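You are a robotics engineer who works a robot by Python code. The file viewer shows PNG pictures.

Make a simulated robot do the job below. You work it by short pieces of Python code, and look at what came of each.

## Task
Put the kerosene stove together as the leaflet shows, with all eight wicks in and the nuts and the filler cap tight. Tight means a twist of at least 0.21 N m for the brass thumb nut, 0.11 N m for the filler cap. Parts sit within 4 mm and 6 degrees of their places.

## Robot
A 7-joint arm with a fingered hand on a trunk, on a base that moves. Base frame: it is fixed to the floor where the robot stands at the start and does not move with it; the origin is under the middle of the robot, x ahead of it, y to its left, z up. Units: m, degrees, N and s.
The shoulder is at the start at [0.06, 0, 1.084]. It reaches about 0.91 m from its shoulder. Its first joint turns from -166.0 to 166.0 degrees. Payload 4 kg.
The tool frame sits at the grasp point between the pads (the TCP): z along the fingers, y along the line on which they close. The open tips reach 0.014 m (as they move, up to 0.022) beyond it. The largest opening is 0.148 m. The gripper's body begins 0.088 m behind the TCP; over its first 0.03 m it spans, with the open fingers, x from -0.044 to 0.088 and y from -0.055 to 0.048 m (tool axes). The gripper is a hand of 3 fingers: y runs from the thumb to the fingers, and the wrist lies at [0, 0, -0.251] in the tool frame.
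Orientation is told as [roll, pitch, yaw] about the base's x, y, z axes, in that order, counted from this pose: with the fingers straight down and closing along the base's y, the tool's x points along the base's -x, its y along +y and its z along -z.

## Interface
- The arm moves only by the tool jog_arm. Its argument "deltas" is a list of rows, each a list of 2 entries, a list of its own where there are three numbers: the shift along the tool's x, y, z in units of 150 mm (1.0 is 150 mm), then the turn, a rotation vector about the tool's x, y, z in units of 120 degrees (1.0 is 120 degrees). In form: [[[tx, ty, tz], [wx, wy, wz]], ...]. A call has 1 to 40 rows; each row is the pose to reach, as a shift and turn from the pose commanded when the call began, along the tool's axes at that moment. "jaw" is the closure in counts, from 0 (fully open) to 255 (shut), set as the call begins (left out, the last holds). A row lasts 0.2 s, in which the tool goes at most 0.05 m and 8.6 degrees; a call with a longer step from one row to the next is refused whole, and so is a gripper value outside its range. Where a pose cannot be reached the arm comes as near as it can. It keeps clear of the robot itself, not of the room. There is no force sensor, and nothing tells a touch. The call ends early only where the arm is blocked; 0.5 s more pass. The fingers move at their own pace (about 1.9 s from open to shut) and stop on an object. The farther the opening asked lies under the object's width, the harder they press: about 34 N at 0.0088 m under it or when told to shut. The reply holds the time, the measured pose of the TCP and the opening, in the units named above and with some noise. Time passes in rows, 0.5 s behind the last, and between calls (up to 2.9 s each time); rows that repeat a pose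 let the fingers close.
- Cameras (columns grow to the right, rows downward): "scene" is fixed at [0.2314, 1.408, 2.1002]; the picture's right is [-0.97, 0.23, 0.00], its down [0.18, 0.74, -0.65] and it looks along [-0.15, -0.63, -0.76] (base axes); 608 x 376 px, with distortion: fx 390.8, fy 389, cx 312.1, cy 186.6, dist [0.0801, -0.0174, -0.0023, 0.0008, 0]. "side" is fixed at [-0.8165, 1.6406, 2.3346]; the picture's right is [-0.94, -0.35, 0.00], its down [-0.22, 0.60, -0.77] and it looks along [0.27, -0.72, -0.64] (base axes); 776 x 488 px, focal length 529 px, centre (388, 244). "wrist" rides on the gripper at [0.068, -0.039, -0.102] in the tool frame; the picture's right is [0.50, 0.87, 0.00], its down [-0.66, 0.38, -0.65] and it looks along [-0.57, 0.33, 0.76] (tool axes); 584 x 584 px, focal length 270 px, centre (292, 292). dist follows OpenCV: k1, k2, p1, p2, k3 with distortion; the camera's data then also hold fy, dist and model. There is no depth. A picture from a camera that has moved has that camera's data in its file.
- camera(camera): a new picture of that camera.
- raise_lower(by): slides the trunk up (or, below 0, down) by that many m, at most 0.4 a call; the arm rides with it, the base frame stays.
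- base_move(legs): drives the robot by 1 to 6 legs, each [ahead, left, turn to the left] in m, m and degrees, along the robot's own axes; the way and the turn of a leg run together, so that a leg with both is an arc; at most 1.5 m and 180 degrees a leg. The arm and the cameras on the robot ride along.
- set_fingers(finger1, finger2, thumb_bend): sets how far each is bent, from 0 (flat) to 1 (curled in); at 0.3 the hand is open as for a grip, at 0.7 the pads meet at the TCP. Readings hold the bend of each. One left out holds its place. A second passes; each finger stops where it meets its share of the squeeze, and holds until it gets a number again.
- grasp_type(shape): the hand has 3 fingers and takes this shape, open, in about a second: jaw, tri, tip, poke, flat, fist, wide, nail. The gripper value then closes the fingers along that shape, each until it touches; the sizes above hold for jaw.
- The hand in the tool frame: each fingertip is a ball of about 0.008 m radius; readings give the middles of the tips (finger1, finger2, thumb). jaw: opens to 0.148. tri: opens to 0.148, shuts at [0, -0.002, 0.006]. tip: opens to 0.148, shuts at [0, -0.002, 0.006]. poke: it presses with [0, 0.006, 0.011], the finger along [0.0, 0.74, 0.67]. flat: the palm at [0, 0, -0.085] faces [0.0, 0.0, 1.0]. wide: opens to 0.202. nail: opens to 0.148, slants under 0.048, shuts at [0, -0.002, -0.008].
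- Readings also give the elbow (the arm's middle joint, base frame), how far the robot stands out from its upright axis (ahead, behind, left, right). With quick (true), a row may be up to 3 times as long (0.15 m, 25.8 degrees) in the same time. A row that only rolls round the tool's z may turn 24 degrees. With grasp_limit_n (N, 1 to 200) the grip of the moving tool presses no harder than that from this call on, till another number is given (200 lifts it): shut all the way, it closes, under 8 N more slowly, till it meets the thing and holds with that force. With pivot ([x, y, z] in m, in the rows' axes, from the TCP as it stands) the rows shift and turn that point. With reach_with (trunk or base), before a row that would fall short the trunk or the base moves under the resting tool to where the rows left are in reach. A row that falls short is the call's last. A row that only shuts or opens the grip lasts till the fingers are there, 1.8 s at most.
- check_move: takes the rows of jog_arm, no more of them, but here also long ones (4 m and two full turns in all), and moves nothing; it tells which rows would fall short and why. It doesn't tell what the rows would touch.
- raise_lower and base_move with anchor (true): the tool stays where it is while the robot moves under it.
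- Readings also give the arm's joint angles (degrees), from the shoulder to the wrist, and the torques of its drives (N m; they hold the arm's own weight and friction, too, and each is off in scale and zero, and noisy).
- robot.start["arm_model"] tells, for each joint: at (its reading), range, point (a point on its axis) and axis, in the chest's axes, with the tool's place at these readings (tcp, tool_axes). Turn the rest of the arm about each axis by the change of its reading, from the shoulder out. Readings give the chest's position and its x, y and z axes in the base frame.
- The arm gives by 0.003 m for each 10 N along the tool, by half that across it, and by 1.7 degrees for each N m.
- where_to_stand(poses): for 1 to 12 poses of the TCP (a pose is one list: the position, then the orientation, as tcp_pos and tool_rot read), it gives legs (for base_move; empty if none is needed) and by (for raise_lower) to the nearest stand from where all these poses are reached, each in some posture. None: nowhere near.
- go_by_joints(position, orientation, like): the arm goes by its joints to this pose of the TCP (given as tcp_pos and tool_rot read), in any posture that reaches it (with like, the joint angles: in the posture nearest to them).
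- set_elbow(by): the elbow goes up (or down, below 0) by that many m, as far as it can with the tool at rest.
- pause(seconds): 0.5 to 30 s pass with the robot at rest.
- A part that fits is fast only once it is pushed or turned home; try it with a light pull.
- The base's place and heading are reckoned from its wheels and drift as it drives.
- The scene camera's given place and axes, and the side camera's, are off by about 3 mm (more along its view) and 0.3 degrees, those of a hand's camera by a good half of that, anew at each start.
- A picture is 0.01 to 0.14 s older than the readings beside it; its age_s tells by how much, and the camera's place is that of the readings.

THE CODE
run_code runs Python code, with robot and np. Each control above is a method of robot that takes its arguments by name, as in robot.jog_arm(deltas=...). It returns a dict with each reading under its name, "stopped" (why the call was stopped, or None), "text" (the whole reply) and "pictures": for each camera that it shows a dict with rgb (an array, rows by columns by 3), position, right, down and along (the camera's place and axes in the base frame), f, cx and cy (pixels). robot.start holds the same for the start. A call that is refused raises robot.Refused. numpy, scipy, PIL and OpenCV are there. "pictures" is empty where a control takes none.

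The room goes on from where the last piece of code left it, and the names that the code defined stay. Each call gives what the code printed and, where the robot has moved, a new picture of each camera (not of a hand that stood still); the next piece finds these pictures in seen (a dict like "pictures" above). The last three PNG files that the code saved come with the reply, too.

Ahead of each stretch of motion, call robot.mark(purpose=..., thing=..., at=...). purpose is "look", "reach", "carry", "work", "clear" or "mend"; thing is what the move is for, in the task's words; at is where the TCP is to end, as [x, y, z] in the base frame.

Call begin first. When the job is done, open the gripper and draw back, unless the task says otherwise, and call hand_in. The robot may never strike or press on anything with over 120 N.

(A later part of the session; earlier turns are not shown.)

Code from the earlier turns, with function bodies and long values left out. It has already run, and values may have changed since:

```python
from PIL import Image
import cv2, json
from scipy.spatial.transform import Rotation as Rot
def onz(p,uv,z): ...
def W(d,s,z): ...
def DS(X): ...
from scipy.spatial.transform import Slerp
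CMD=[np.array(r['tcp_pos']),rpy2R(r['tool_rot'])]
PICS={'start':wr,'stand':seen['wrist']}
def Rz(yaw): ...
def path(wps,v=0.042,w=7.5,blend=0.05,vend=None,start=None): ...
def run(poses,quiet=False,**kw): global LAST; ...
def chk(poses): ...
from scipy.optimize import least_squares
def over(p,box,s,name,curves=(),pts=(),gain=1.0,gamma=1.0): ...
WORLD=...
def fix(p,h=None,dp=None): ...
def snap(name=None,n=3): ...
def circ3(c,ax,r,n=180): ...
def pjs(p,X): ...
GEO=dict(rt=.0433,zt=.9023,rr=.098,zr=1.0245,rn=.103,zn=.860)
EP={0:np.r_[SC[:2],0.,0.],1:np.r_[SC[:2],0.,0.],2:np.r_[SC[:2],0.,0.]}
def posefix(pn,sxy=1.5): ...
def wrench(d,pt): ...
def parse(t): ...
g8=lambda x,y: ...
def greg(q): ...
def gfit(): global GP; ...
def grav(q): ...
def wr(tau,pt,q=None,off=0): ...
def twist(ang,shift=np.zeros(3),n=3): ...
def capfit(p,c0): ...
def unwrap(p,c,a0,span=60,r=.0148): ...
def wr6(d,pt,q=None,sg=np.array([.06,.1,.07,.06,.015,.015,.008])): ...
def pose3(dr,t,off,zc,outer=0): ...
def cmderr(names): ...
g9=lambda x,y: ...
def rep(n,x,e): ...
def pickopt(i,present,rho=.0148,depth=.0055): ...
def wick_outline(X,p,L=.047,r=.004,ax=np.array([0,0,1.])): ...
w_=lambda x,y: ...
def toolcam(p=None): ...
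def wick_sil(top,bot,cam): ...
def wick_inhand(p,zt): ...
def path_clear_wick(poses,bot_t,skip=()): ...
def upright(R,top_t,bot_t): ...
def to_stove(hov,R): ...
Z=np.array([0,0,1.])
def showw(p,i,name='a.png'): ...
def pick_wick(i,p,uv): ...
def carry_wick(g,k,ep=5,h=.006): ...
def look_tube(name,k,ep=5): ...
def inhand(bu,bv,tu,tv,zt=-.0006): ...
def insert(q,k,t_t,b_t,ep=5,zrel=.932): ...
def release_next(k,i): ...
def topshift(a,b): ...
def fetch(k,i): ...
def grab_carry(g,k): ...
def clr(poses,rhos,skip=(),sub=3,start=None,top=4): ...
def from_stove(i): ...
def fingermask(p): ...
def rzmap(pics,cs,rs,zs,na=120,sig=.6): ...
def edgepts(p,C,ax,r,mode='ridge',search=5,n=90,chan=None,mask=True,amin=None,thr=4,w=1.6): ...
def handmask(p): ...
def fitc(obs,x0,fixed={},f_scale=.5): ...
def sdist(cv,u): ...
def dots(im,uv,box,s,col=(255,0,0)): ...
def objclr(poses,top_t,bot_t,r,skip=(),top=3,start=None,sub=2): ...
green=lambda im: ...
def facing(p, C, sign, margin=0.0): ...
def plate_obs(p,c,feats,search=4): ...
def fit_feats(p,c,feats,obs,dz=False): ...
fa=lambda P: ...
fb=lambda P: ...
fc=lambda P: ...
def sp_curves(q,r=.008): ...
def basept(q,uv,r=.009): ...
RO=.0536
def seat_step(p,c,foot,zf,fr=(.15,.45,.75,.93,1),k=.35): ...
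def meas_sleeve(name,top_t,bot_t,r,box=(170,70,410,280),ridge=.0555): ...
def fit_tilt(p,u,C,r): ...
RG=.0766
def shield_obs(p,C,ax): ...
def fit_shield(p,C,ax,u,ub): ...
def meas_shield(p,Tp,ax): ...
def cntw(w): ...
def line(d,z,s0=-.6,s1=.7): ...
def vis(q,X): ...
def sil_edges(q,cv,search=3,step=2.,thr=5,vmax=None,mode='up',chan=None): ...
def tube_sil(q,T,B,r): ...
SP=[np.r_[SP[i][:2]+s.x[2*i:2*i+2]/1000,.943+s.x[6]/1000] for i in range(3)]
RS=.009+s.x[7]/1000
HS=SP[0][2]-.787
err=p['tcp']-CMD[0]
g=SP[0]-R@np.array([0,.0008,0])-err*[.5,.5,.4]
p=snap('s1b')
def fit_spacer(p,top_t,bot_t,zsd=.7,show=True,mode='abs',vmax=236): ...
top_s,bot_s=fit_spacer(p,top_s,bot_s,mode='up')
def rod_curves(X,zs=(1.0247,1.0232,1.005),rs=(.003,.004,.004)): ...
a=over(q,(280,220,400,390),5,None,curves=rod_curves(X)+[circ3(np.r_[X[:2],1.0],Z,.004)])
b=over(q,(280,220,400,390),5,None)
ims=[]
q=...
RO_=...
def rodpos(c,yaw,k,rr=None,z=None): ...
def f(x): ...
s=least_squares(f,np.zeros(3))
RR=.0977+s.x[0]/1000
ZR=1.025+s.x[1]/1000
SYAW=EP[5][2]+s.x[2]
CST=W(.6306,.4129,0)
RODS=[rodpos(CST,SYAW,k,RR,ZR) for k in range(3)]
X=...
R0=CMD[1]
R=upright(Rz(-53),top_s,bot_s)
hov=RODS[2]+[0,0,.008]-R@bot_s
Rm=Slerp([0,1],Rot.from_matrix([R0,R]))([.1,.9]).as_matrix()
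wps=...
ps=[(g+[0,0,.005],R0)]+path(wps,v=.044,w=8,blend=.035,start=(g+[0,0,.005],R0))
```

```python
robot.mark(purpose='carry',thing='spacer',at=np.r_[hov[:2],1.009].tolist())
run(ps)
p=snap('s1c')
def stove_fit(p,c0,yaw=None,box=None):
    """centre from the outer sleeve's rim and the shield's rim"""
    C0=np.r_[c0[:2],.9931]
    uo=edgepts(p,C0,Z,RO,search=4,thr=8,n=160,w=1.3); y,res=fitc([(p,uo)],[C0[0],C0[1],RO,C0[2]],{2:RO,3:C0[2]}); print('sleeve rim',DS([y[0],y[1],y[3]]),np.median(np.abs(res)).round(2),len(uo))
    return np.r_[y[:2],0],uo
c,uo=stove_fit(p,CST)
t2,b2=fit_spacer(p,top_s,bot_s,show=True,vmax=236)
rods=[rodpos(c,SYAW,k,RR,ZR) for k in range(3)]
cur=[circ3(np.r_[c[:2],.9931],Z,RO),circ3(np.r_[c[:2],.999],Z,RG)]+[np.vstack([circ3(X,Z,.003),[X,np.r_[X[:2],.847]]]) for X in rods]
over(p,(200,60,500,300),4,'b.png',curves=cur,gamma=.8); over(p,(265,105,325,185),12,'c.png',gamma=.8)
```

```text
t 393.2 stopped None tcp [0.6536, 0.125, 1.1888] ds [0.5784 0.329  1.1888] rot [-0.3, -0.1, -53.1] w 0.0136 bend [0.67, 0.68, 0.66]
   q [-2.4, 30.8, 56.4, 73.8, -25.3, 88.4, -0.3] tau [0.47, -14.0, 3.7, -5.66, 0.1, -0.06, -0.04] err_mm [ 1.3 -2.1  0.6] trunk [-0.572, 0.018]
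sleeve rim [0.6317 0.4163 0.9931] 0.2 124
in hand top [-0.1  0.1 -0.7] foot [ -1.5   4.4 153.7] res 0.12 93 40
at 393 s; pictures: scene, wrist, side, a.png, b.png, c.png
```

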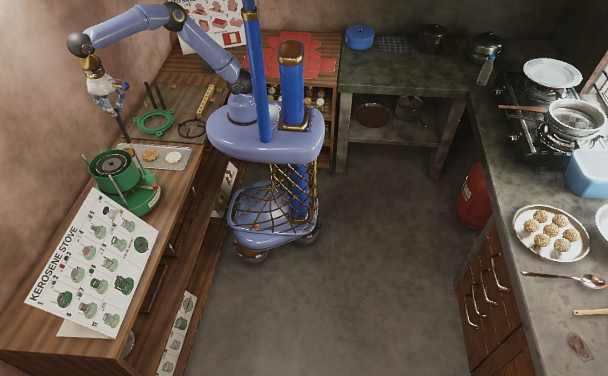

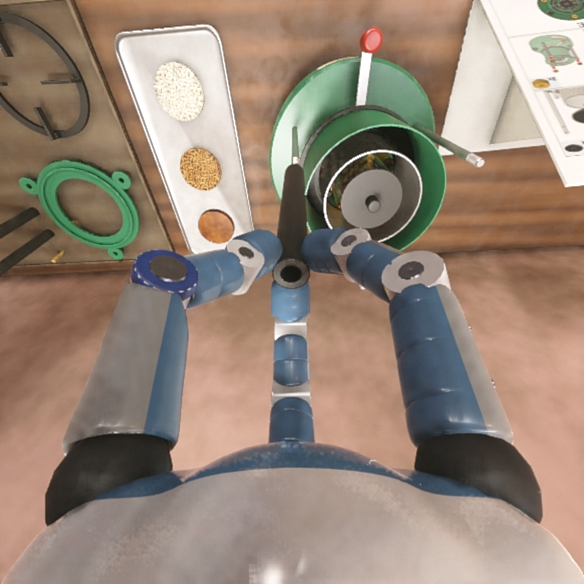

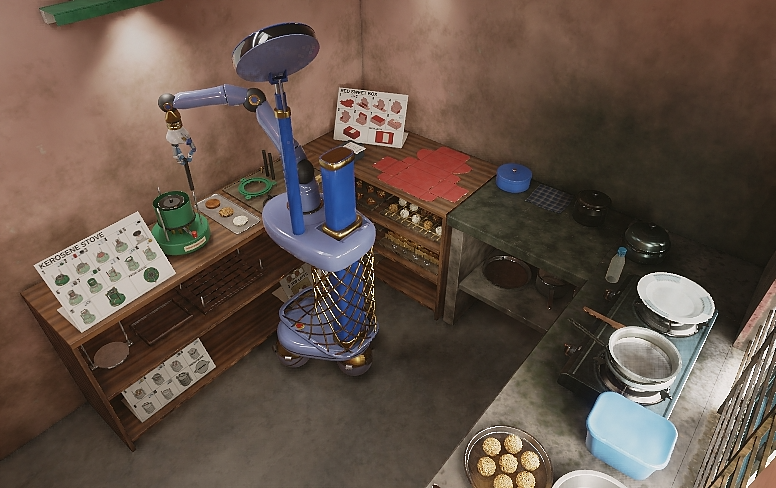

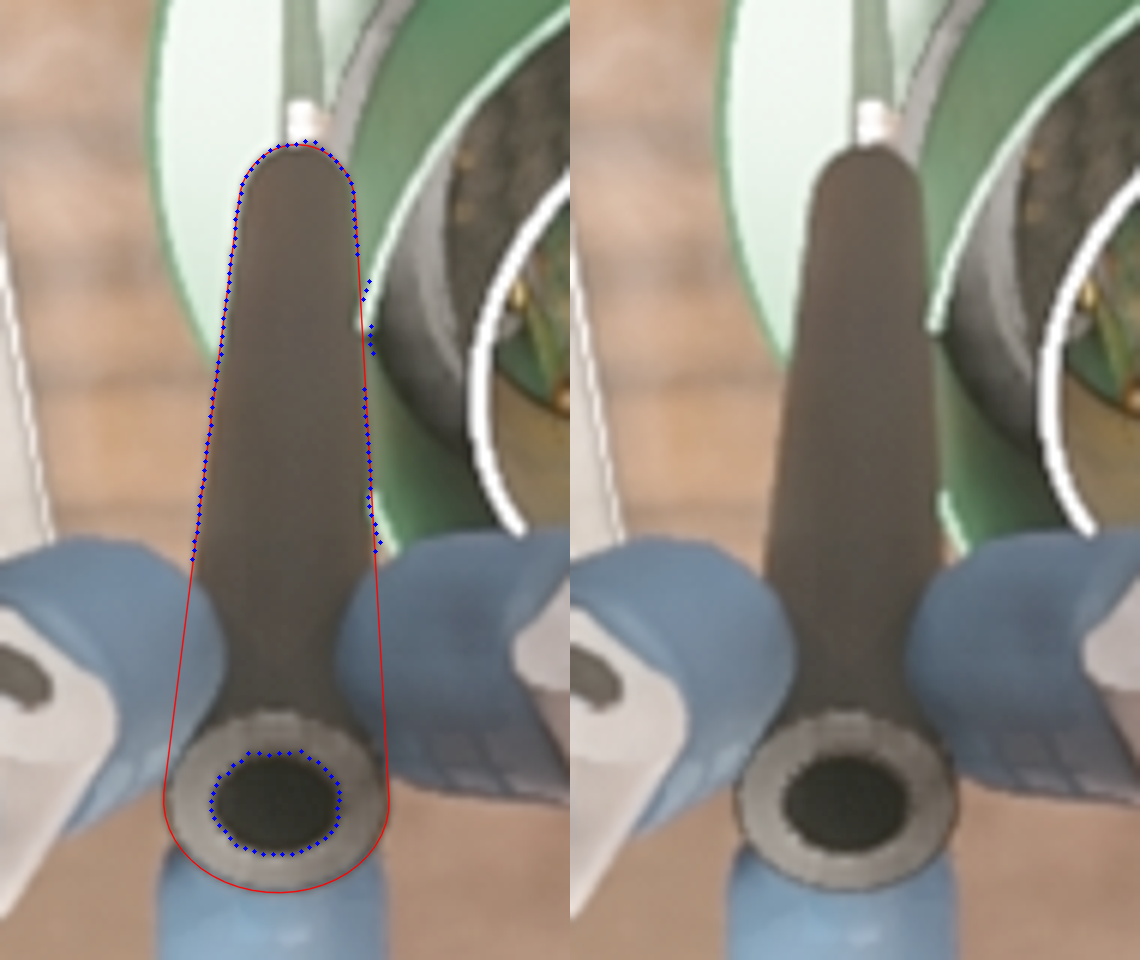

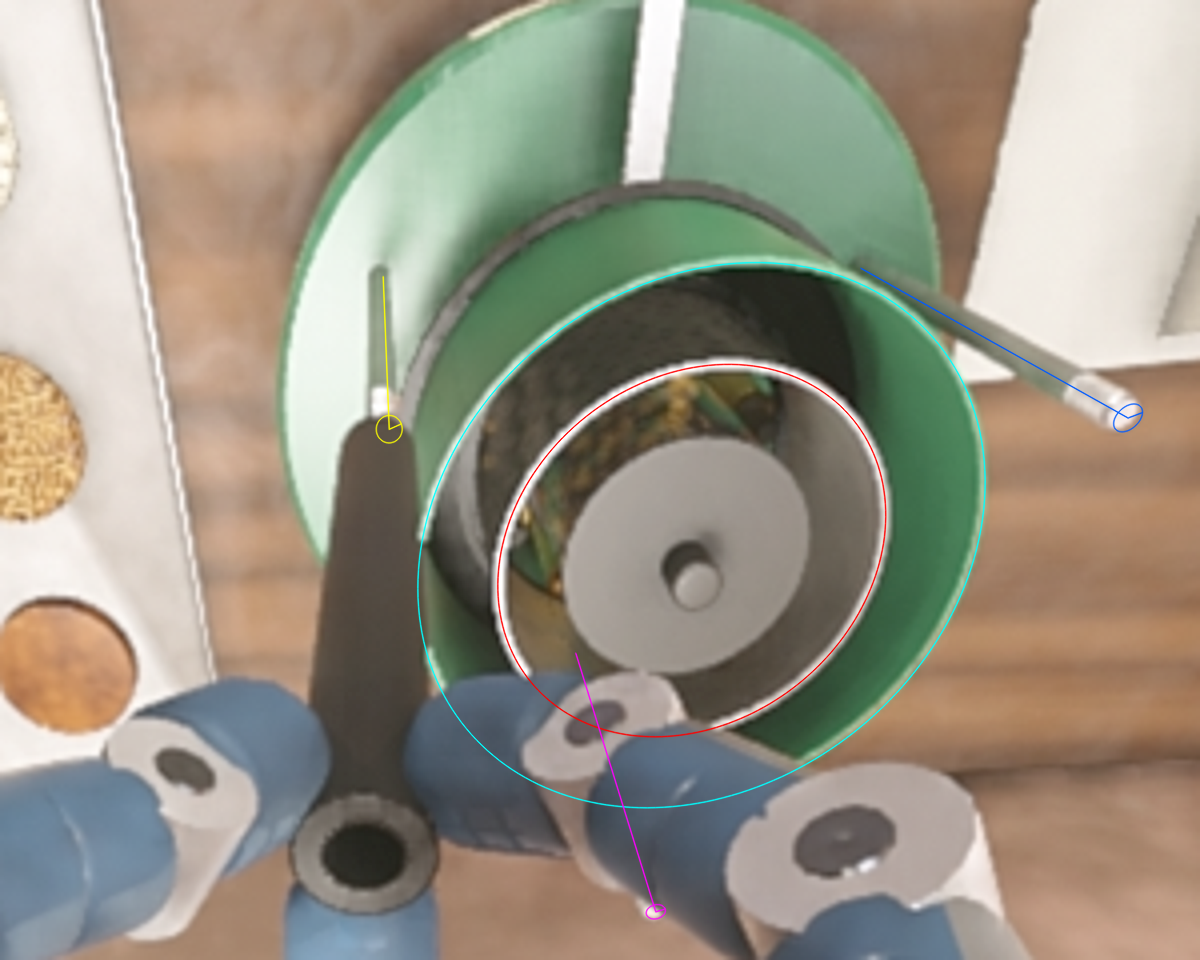

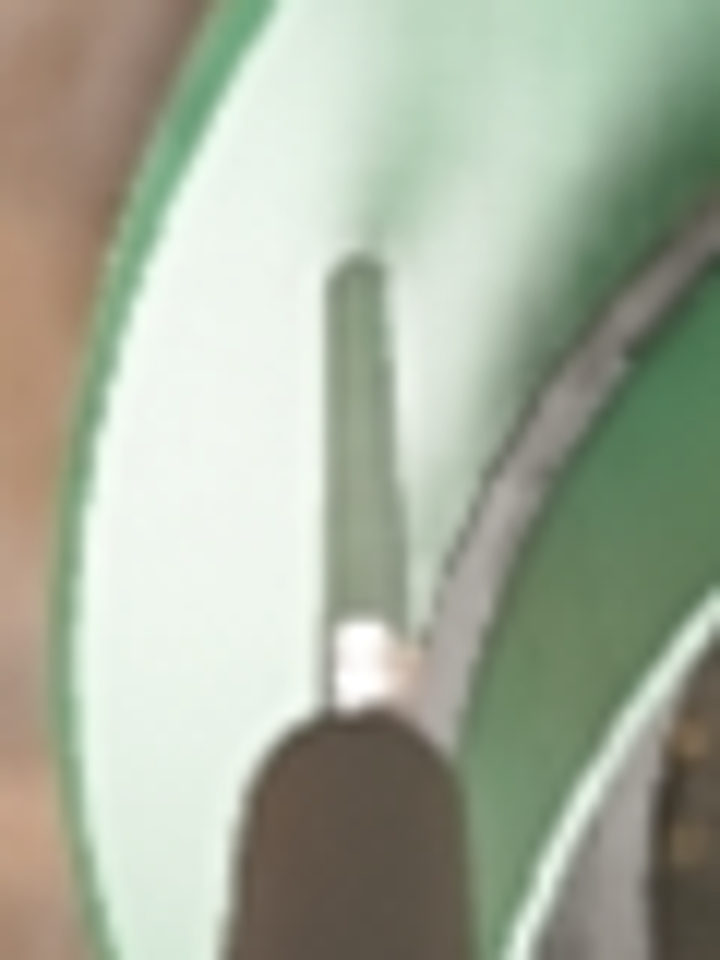

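```python
def near_edge(q,uv,z,r):
    X=onz(q,np.array(uv),z); v=X-q['position']; v[2]=0; return X+v/np.linalg.norm(v)*r
Xt=near_edge(p,(295.5,156.7),1.008,.0039); Xb=near_edge(p,(294.6,126.0),.847,.0039); print('rod C by thread',DS(Xt),'by base',DS(Xb))
c,uo=stove_fit(p,c); c,uo=stove_fit(p,c); print('model',DS(rodpos(c,SYAW,2,RR,ZR)))
Bq=onz(p,np.array([200+1121/4,60+414/4]),ZR); print('rod B top',DS(Bq),DS(rodpos(c,SYAW,1,RR,ZR)))
Ft=p['tcp']+p['R']@b2; print('foot',DS(Ft),'tcp',DS(p['tcp']),'cmd',DS(CMD[0]))
print(cmderr(['s1c']))
```

```text
rod C by thread [0.5773 0.333  1.008 ] by base [0.5779 0.3328 0.847 ]
sleeve rim [0.6317 0.4163 0.9931] 0.2 125
sleeve rim [0.6317 0.4163 0.9931] 0.2 125
model [0.5779 0.3344 1.0263]
rod B top [0.5866 0.5019 1.0263] [0.5876 0.5038 1.0263]
foot [0.5814 0.3315 1.035 ] tcp [0.578  0.3295 1.1887] cmd [0.5765 0.3305 1.1882]
[[ 1.0434 -1.4782  0.5706 -0.1263  0.198  -0.0864]]
at 393 s; pictures: none, as the robot has not moved
```

```python
def spacer_step(p,t_t,b_t,X,hs,k=.3,up=True):
    R0=CMD[1]; dR=upright(p['R'],t_t,b_t)@p['R'].T if up else np.eye(3); R=dR@R0
    b=p['tcp']+p['R']@b_t; bc=CMD[0]+R0@b_t; e=b-bc
    tgt=bc+(np.r_[X[:2],ZR]-b)+e*k
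    print('tilt fix',np.degrees(Rot.from_matrix(dR).magnitude()).round(2),'shift',(DS(np.r_[X[:2],ZR]-b)*1000).round(1),'err',(DS(e)*1000).round(1))
    return [(tgt+[0,0,h]-R@b_t,R) for h in hs]
run(spacer_step(p,t2,b2,Xt,[.006,.0035]))
p=snap('s1d')
t2,b2=fit_spacer(p,t2,b2,show=False,vmax=236); print('foot',DS(p['tcp']+p['R']@b2))
def rodview(p,X,b_t):
    bx=(270,125,320,185); F=p['tcp']+p['R']@b_t
    a=over(p,bx,14,None,gamma=.9,curves=[circ3(np.r_[X[:2],1.008],Z,.0039),circ3(F,Z,RS),circ3(np.r_[X[:2],.847],Z,.0039)]); Image.fromarray(np.hstack([a,over(p,bx,14,None,gamma=.9)])).save('c.png')
rodview(p,Xt,b2)
```

```text
tilt fix 1.45 shift [-4.1  1.5 -8.7] err [ 1.1 -1.6  0.6]
t 394.0 stopped None tcp [0.6542, 0.1278, 1.183] ds [0.5781 0.3318 1.183 ] rot [-1.4, 0.5, -53.1] w 0.0136 bend [0.67, 0.68, 0.66]
   q [-3.6, 32.1, 55.8, 72.9, -25.7, 89.3, 0.1] tau [0.25, -14.46, 3.63, -5.66, 0.13, -0.05, -0.05] err_mm [ 1.4 -2.4 -0.2] trunk [-0.572, 0.018]
in hand top [ 0.  -0.1 -0.8] foot [ -1.6   4.5 153.7] res 0.1 95 40
foot [0.5791 0.3316 1.029 ]
at 394 s; pictures: scene, wrist, side, c.png
```

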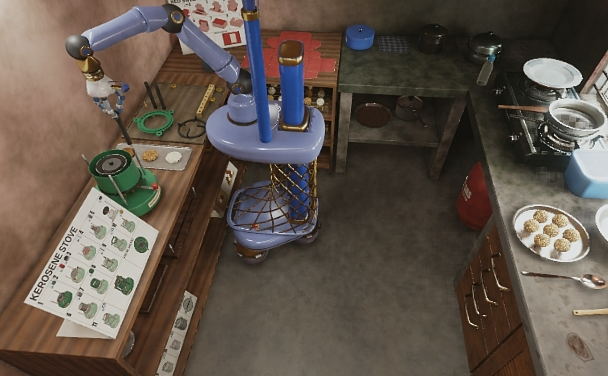

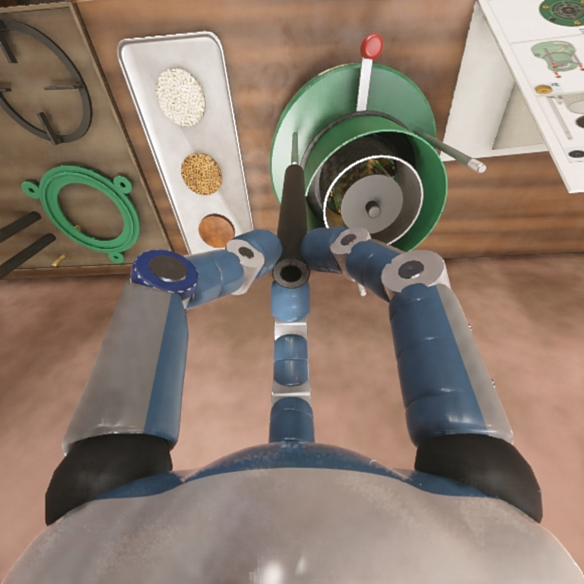

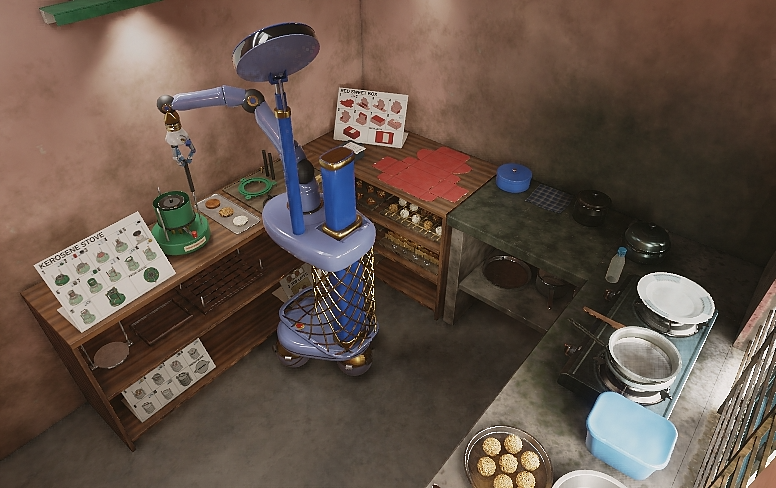

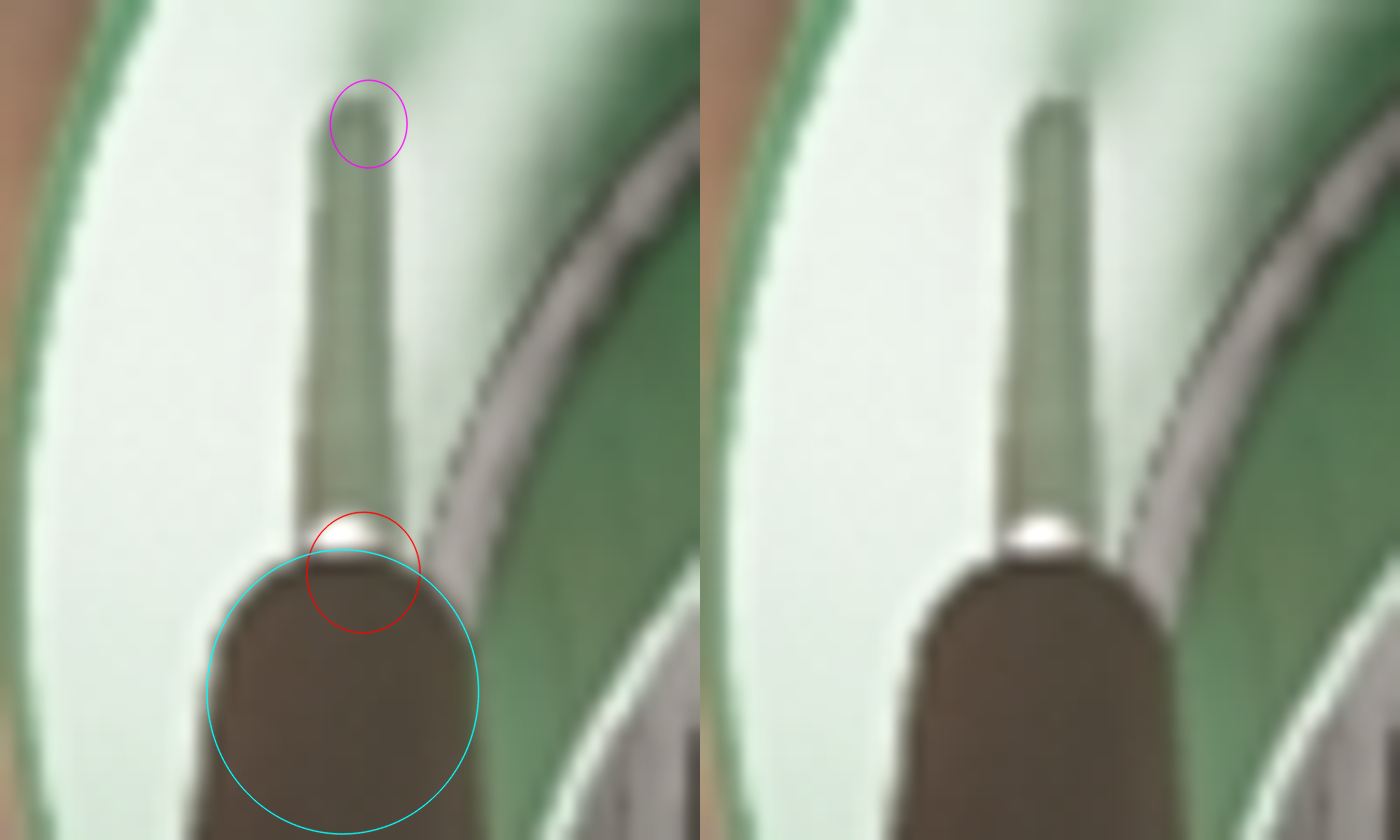

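```python
Xt=near_edge(p,(294.8,161.7),1.008,.0039); Xb=near_edge(p,(295.3,131.9),.847,.0039); print('rod C by thread',DS(Xt),'by base',DS(Xb))
X=Xt*.6+Xb*.4
run(spacer_step(p,t2,b2,X,[.002,0,-.003,-.008,-.016,-.025],k=.1))
p=snap('s1e')
t3,b3=fit_spacer(p,t2,b2,show=True,vmax=236); print('foot',DS(p['tcp']+p['R']@b3))
rodview(p,X,b3)
```

```text
rod C by thread [0.5773 0.3318 1.008 ] by base [0.5786 0.3313 0.847 ]
tilt fix 0.4 shift [-1.2 -0.  -2.7] err [ 2.4 -2.5 -0.5]
t 395.6 stopped None tcp [0.6524, 0.129, 1.1594] ds [0.576  0.3324 1.1594] rot [-1.5, 0.8, -53.3] w 0.0137 bend [0.67, 0.68, 0.66]
   q [-2.7, 33.4, 56.7, 75.9, -26.8, 86.4, 1.4] tau [0.44, -9.42, 1.68, -2.42, 0.0, -0.05, -0.06] err_mm [-0.4 -1.4  4. ] trunk [-0.572, 0.018]
in hand top [-0.1 -0.  -1.8] foot [ -2.5   4.4 152.6] res 0.11 91 40
foot [0.5773 0.3321 1.0073]
at 396 s; pictures: scene, wrist, side, a.png, c.png
```

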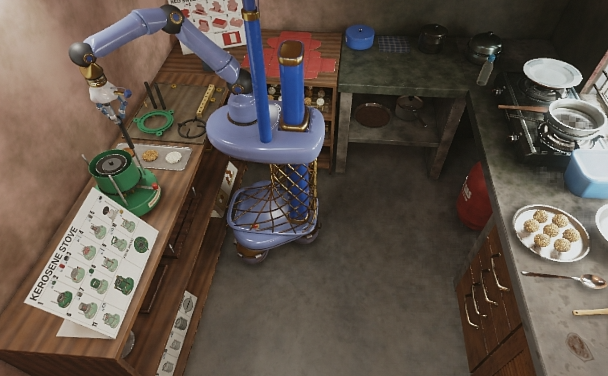

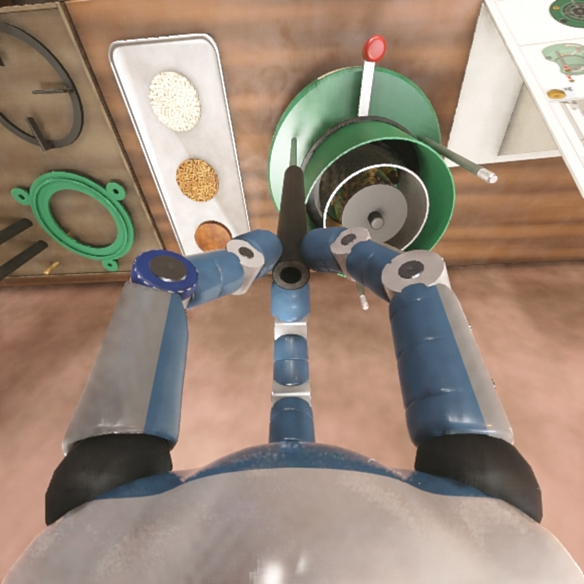

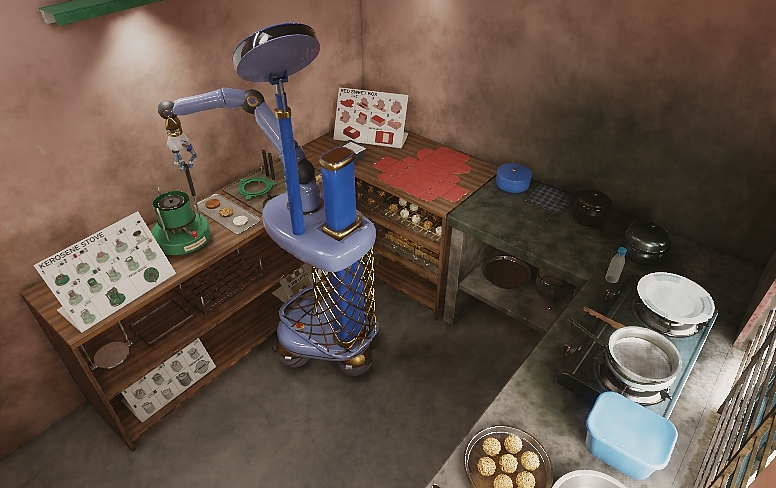

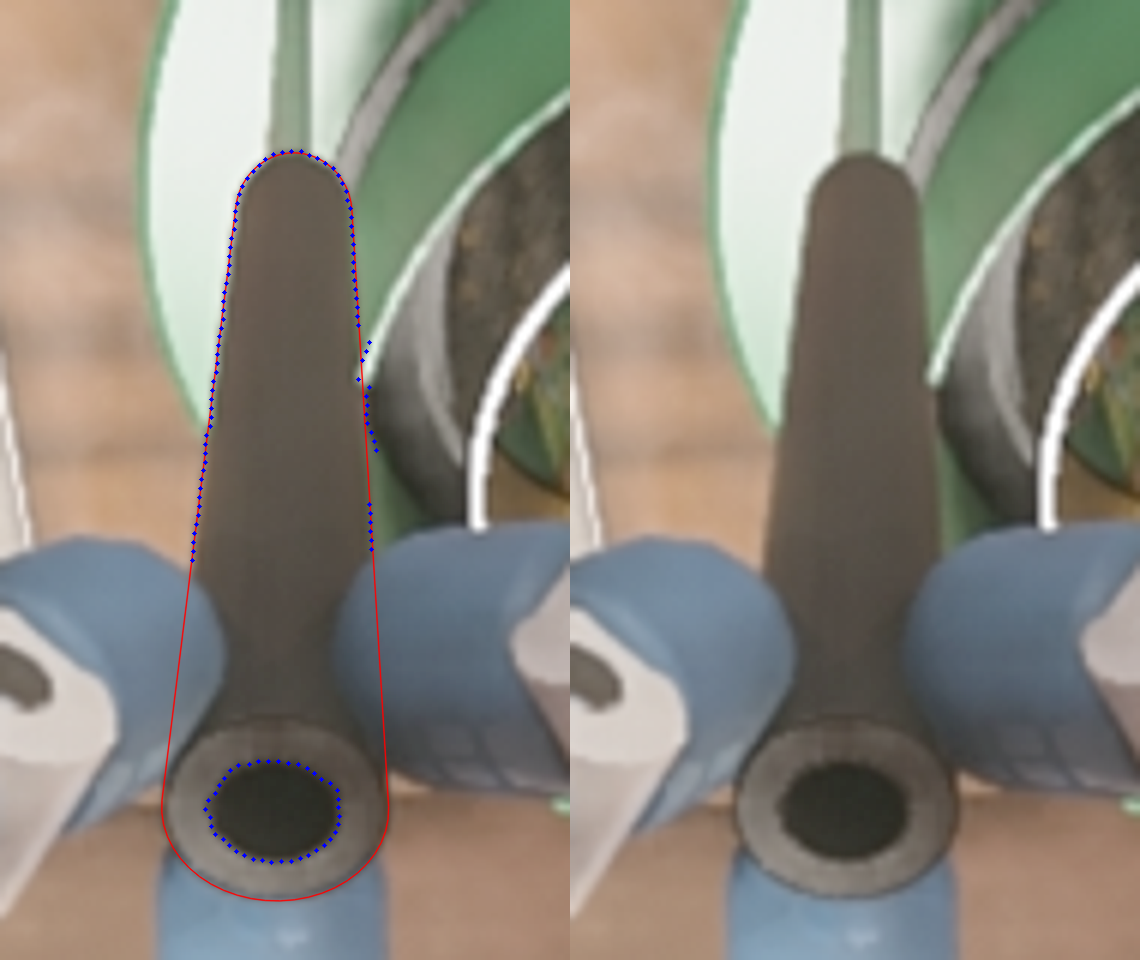

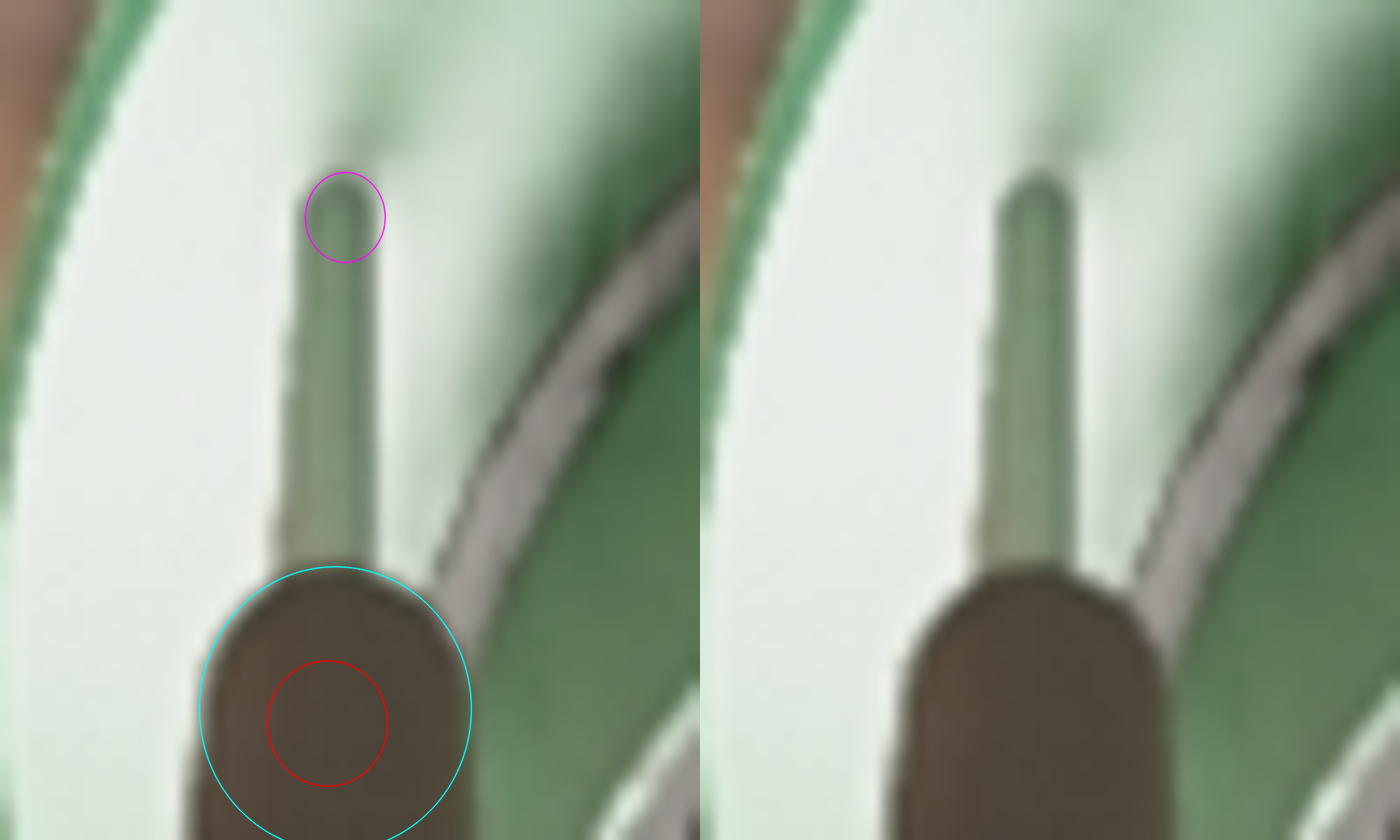

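```python
robot.mark(purpose='mend',thing='spacer',at=np.r_[CMD[0][:2],1.009].tolist())
c1=CMD[0]+[0,0,.0075]+W(.0002,-.0004,0)
run([(CMD[0]+[0,0,.004],CMD[1]),(c1,CMD[1])])
p=snap('s1f')
t3,b3=fit_spacer(p,t3,b3,show=False,vmax=236,zsd=.5); print('foot',DS(p['tcp']+p['R']@b3),'axis',np.degrees(DS(p['R']@(t3-b3)/HS)[:2]))
rodview(p,X,b3)
```

```text
t 396.3 stopped None tcp [0.6539, 0.1296, 1.1625] ds [0.5772 0.3334 1.1625] rot [-1.7, 0.9, -53.2] w 0.0135 bend [0.67, 0.68, 0.66]
   q [-2.8, 33.3, 56.7, 75.2, -26.6, 87.1, 1.1] tau [-0.12, -14.23, 3.7, -5.74, 0.06, -0.04, 0.01] err_mm [ 1.  -0.3 -0.4] trunk [-0.572, 0.018]
in hand top [-0.3 -0.  -0.6] foot [ -1.1   4.7 153.9] res 0.12 96 40
foot [0.5773 0.3333 1.0089] axis [ 0.3603 -0.36  ]
at 396 s; pictures: scene, wrist, side, c.png
```

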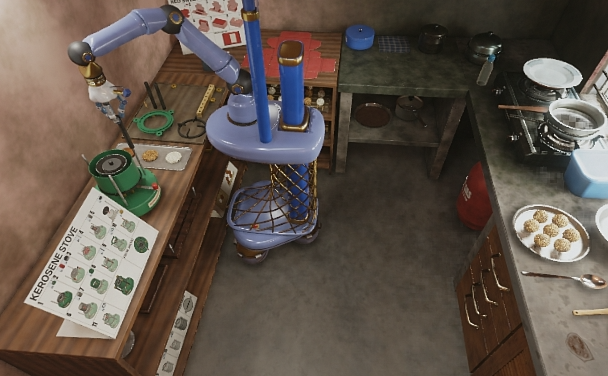

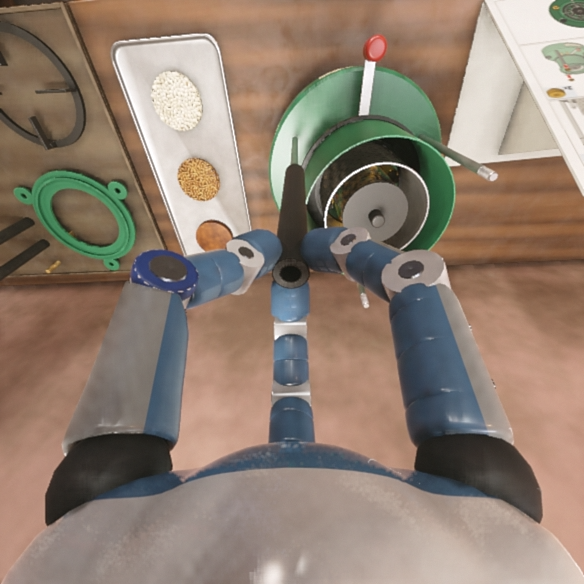

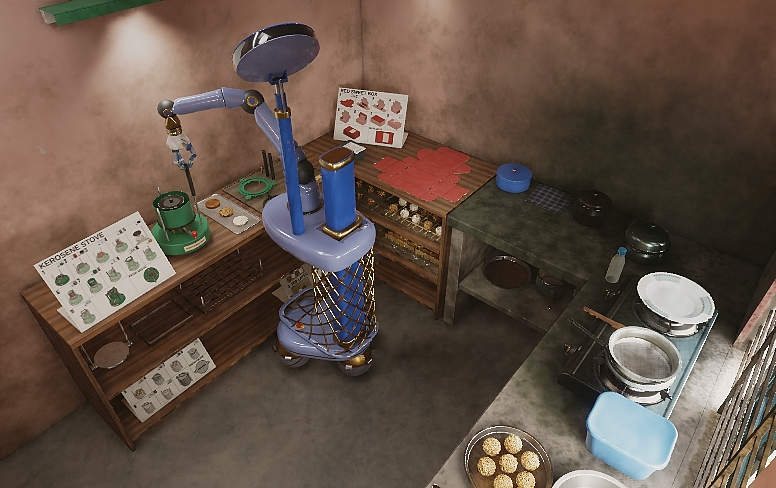

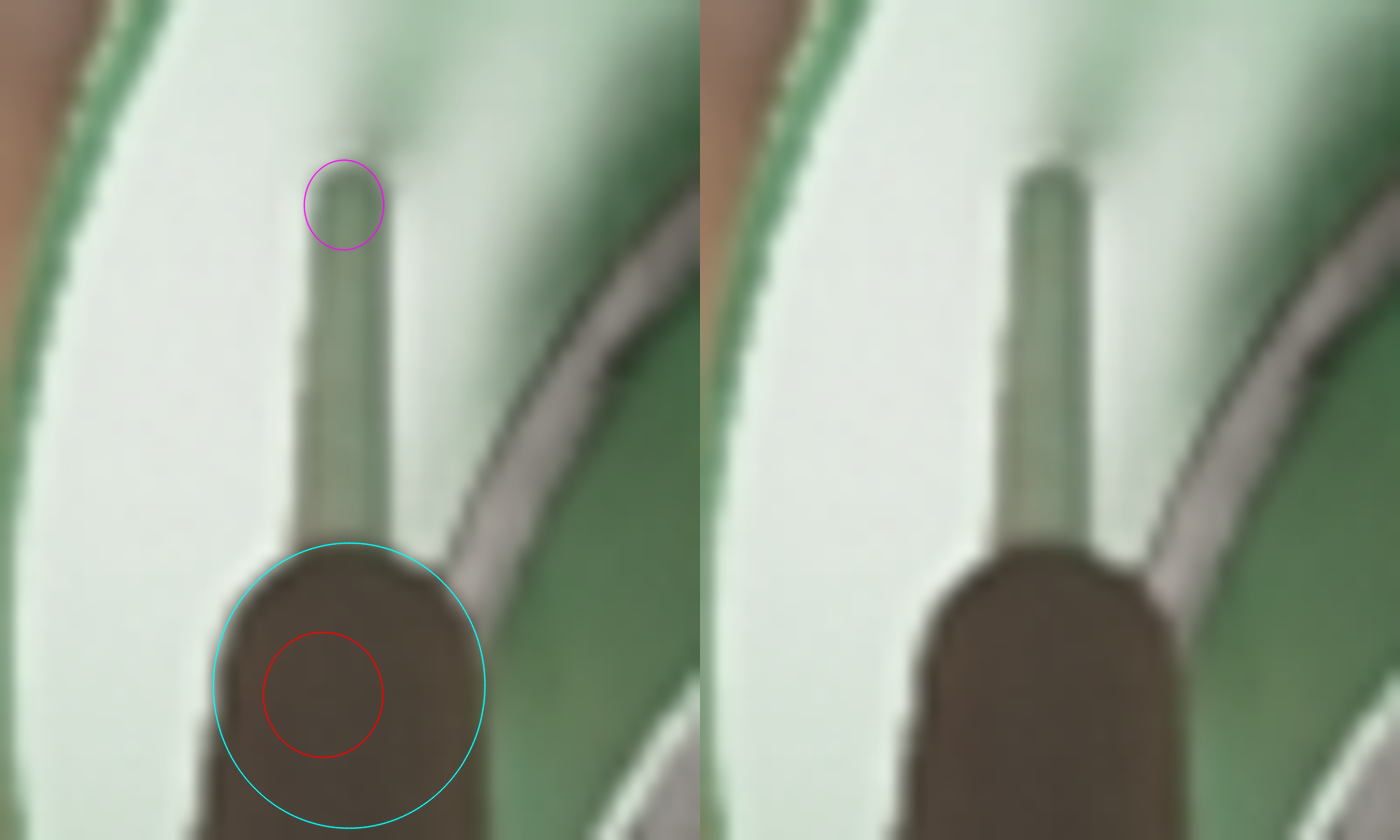

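```python
c1=CMD[0]+W(.0009,-.0006,0)
run([(c1,CMD[1]),(c1+[0,0,-.001],CMD[1]),(c1+[0,0,-.004],CMD[1]),(c1+[0,0,-.007],CMD[1])])
p=snap('s1g')
t3,b3=fit_spacer(p,t3,b3,show=False,vmax=236,zsd=.5); print('foot',DS(p['tcp']+p['R']@b3),'axis',np.degrees(DS(p['R']@(t3-b3)/HS)[:2]))
rodview(p,X,b3)
```

```text
t 397.3 stopped None tcp [0.6531, 0.1282, 1.16] ds [0.5769 0.3318 1.16  ] rot [-1.6, 0.8, -53.2] w 0.0136 bend [0.67, 0.68, 0.66]
   q [-2.6, 33.2, 56.6, 76.0, -26.5, 86.3, 1.1] tau [-0.47, -10.12, 2.12, -3.14, 0.09, -0.03, -0.02] err_mm [-0.4 -0.9  4.1] trunk [-0.572, 0.018]
in hand top [-0.1  0.4 -1.4] foot [ -2.8   3.7 153. ] res 0.11 91 40
foot [0.5779 0.3314 1.0073] axis [-0.0257  0.3516]
at 397 s; pictures: scene, wrist, side, c.png
```

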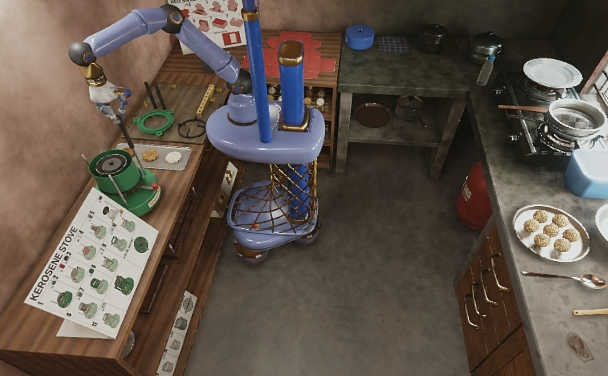

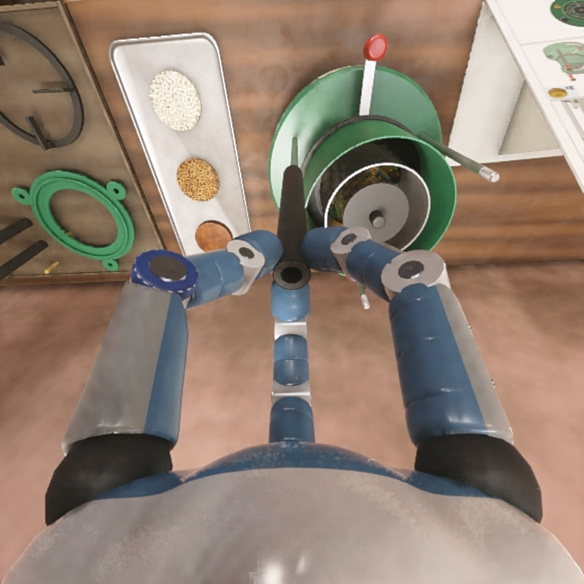

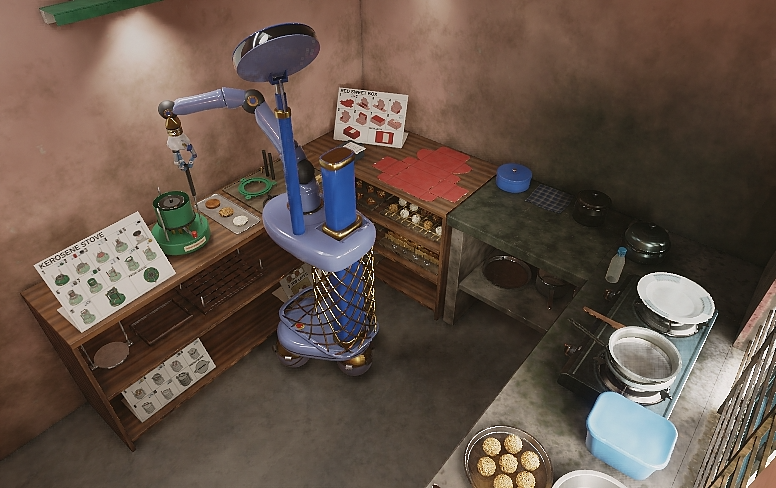

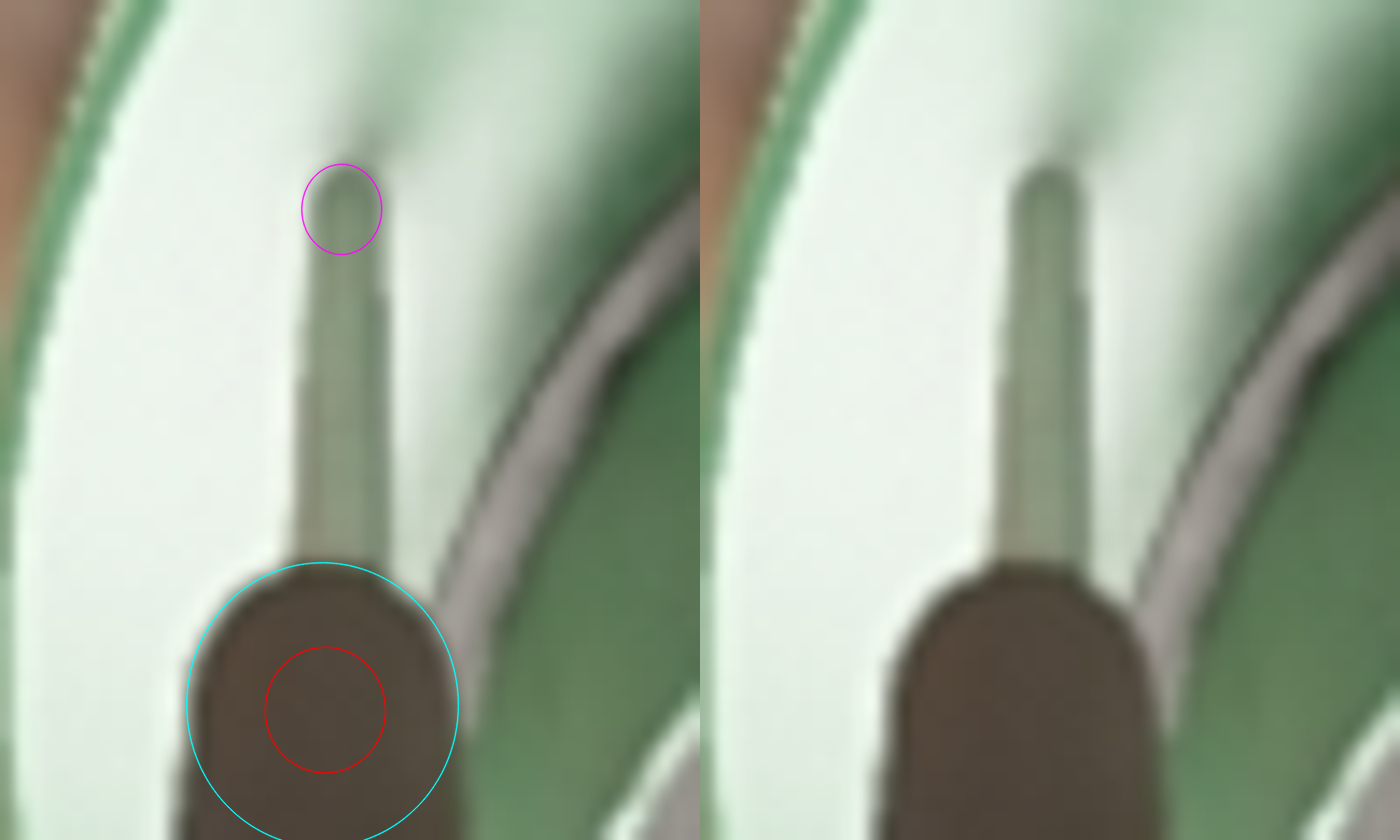

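```python
cz=CMD[0].copy(); cz[2]=1.1622; cz=cz+W(0,.0005,0); R=CMD[1]
amp=[0,1,.4,-1,-.4,1,.4,-1,-.4,1,.4,-1,-.4,0]
ps=[(cz+W(0,.002*a,0)-[0,0,.00024*i],R) for i,a in enumerate(amp)]+[(cz-[0,0,.005],R)]
run(ps)
p=snap('s1h')
t3,b3=fit_spacer(p,t3,b3,show=False,vmax=236,zsd=.5); print('foot',DS(p['tcp']+p['R']@b3),'axis',np.degrees(DS(p['R']@(t3-b3)/HS)[:2]))
rodview(p,X,b3)
```

```text
t 400.5 stopped None tcp [0.6555, 0.1286, 1.1595] ds [0.5791 0.333  1.1595] rot [-1.6, 0.8, -53.2] w 0.0136 bend [0.67, 0.68, 0.66]
   q [-2.9, 33.3, 56.2, 75.6, -26.4, 86.5, 0.9] tau [-0.25, -10.45, 2.27, -3.98, -0.02, 0.0, -0.01] err_mm [ 1.8 -0.9  2.3] trunk [-0.572, 0.018]
in hand top [-0.1  0.4 -1.4] foot [ -1.7   2.7 153.1] res 0.09 96 40
foot [0.5769 0.3315 1.0068] axis [0.5748 0.5291]
at 401 s; pictures: scene, wrist, side, c.png
```

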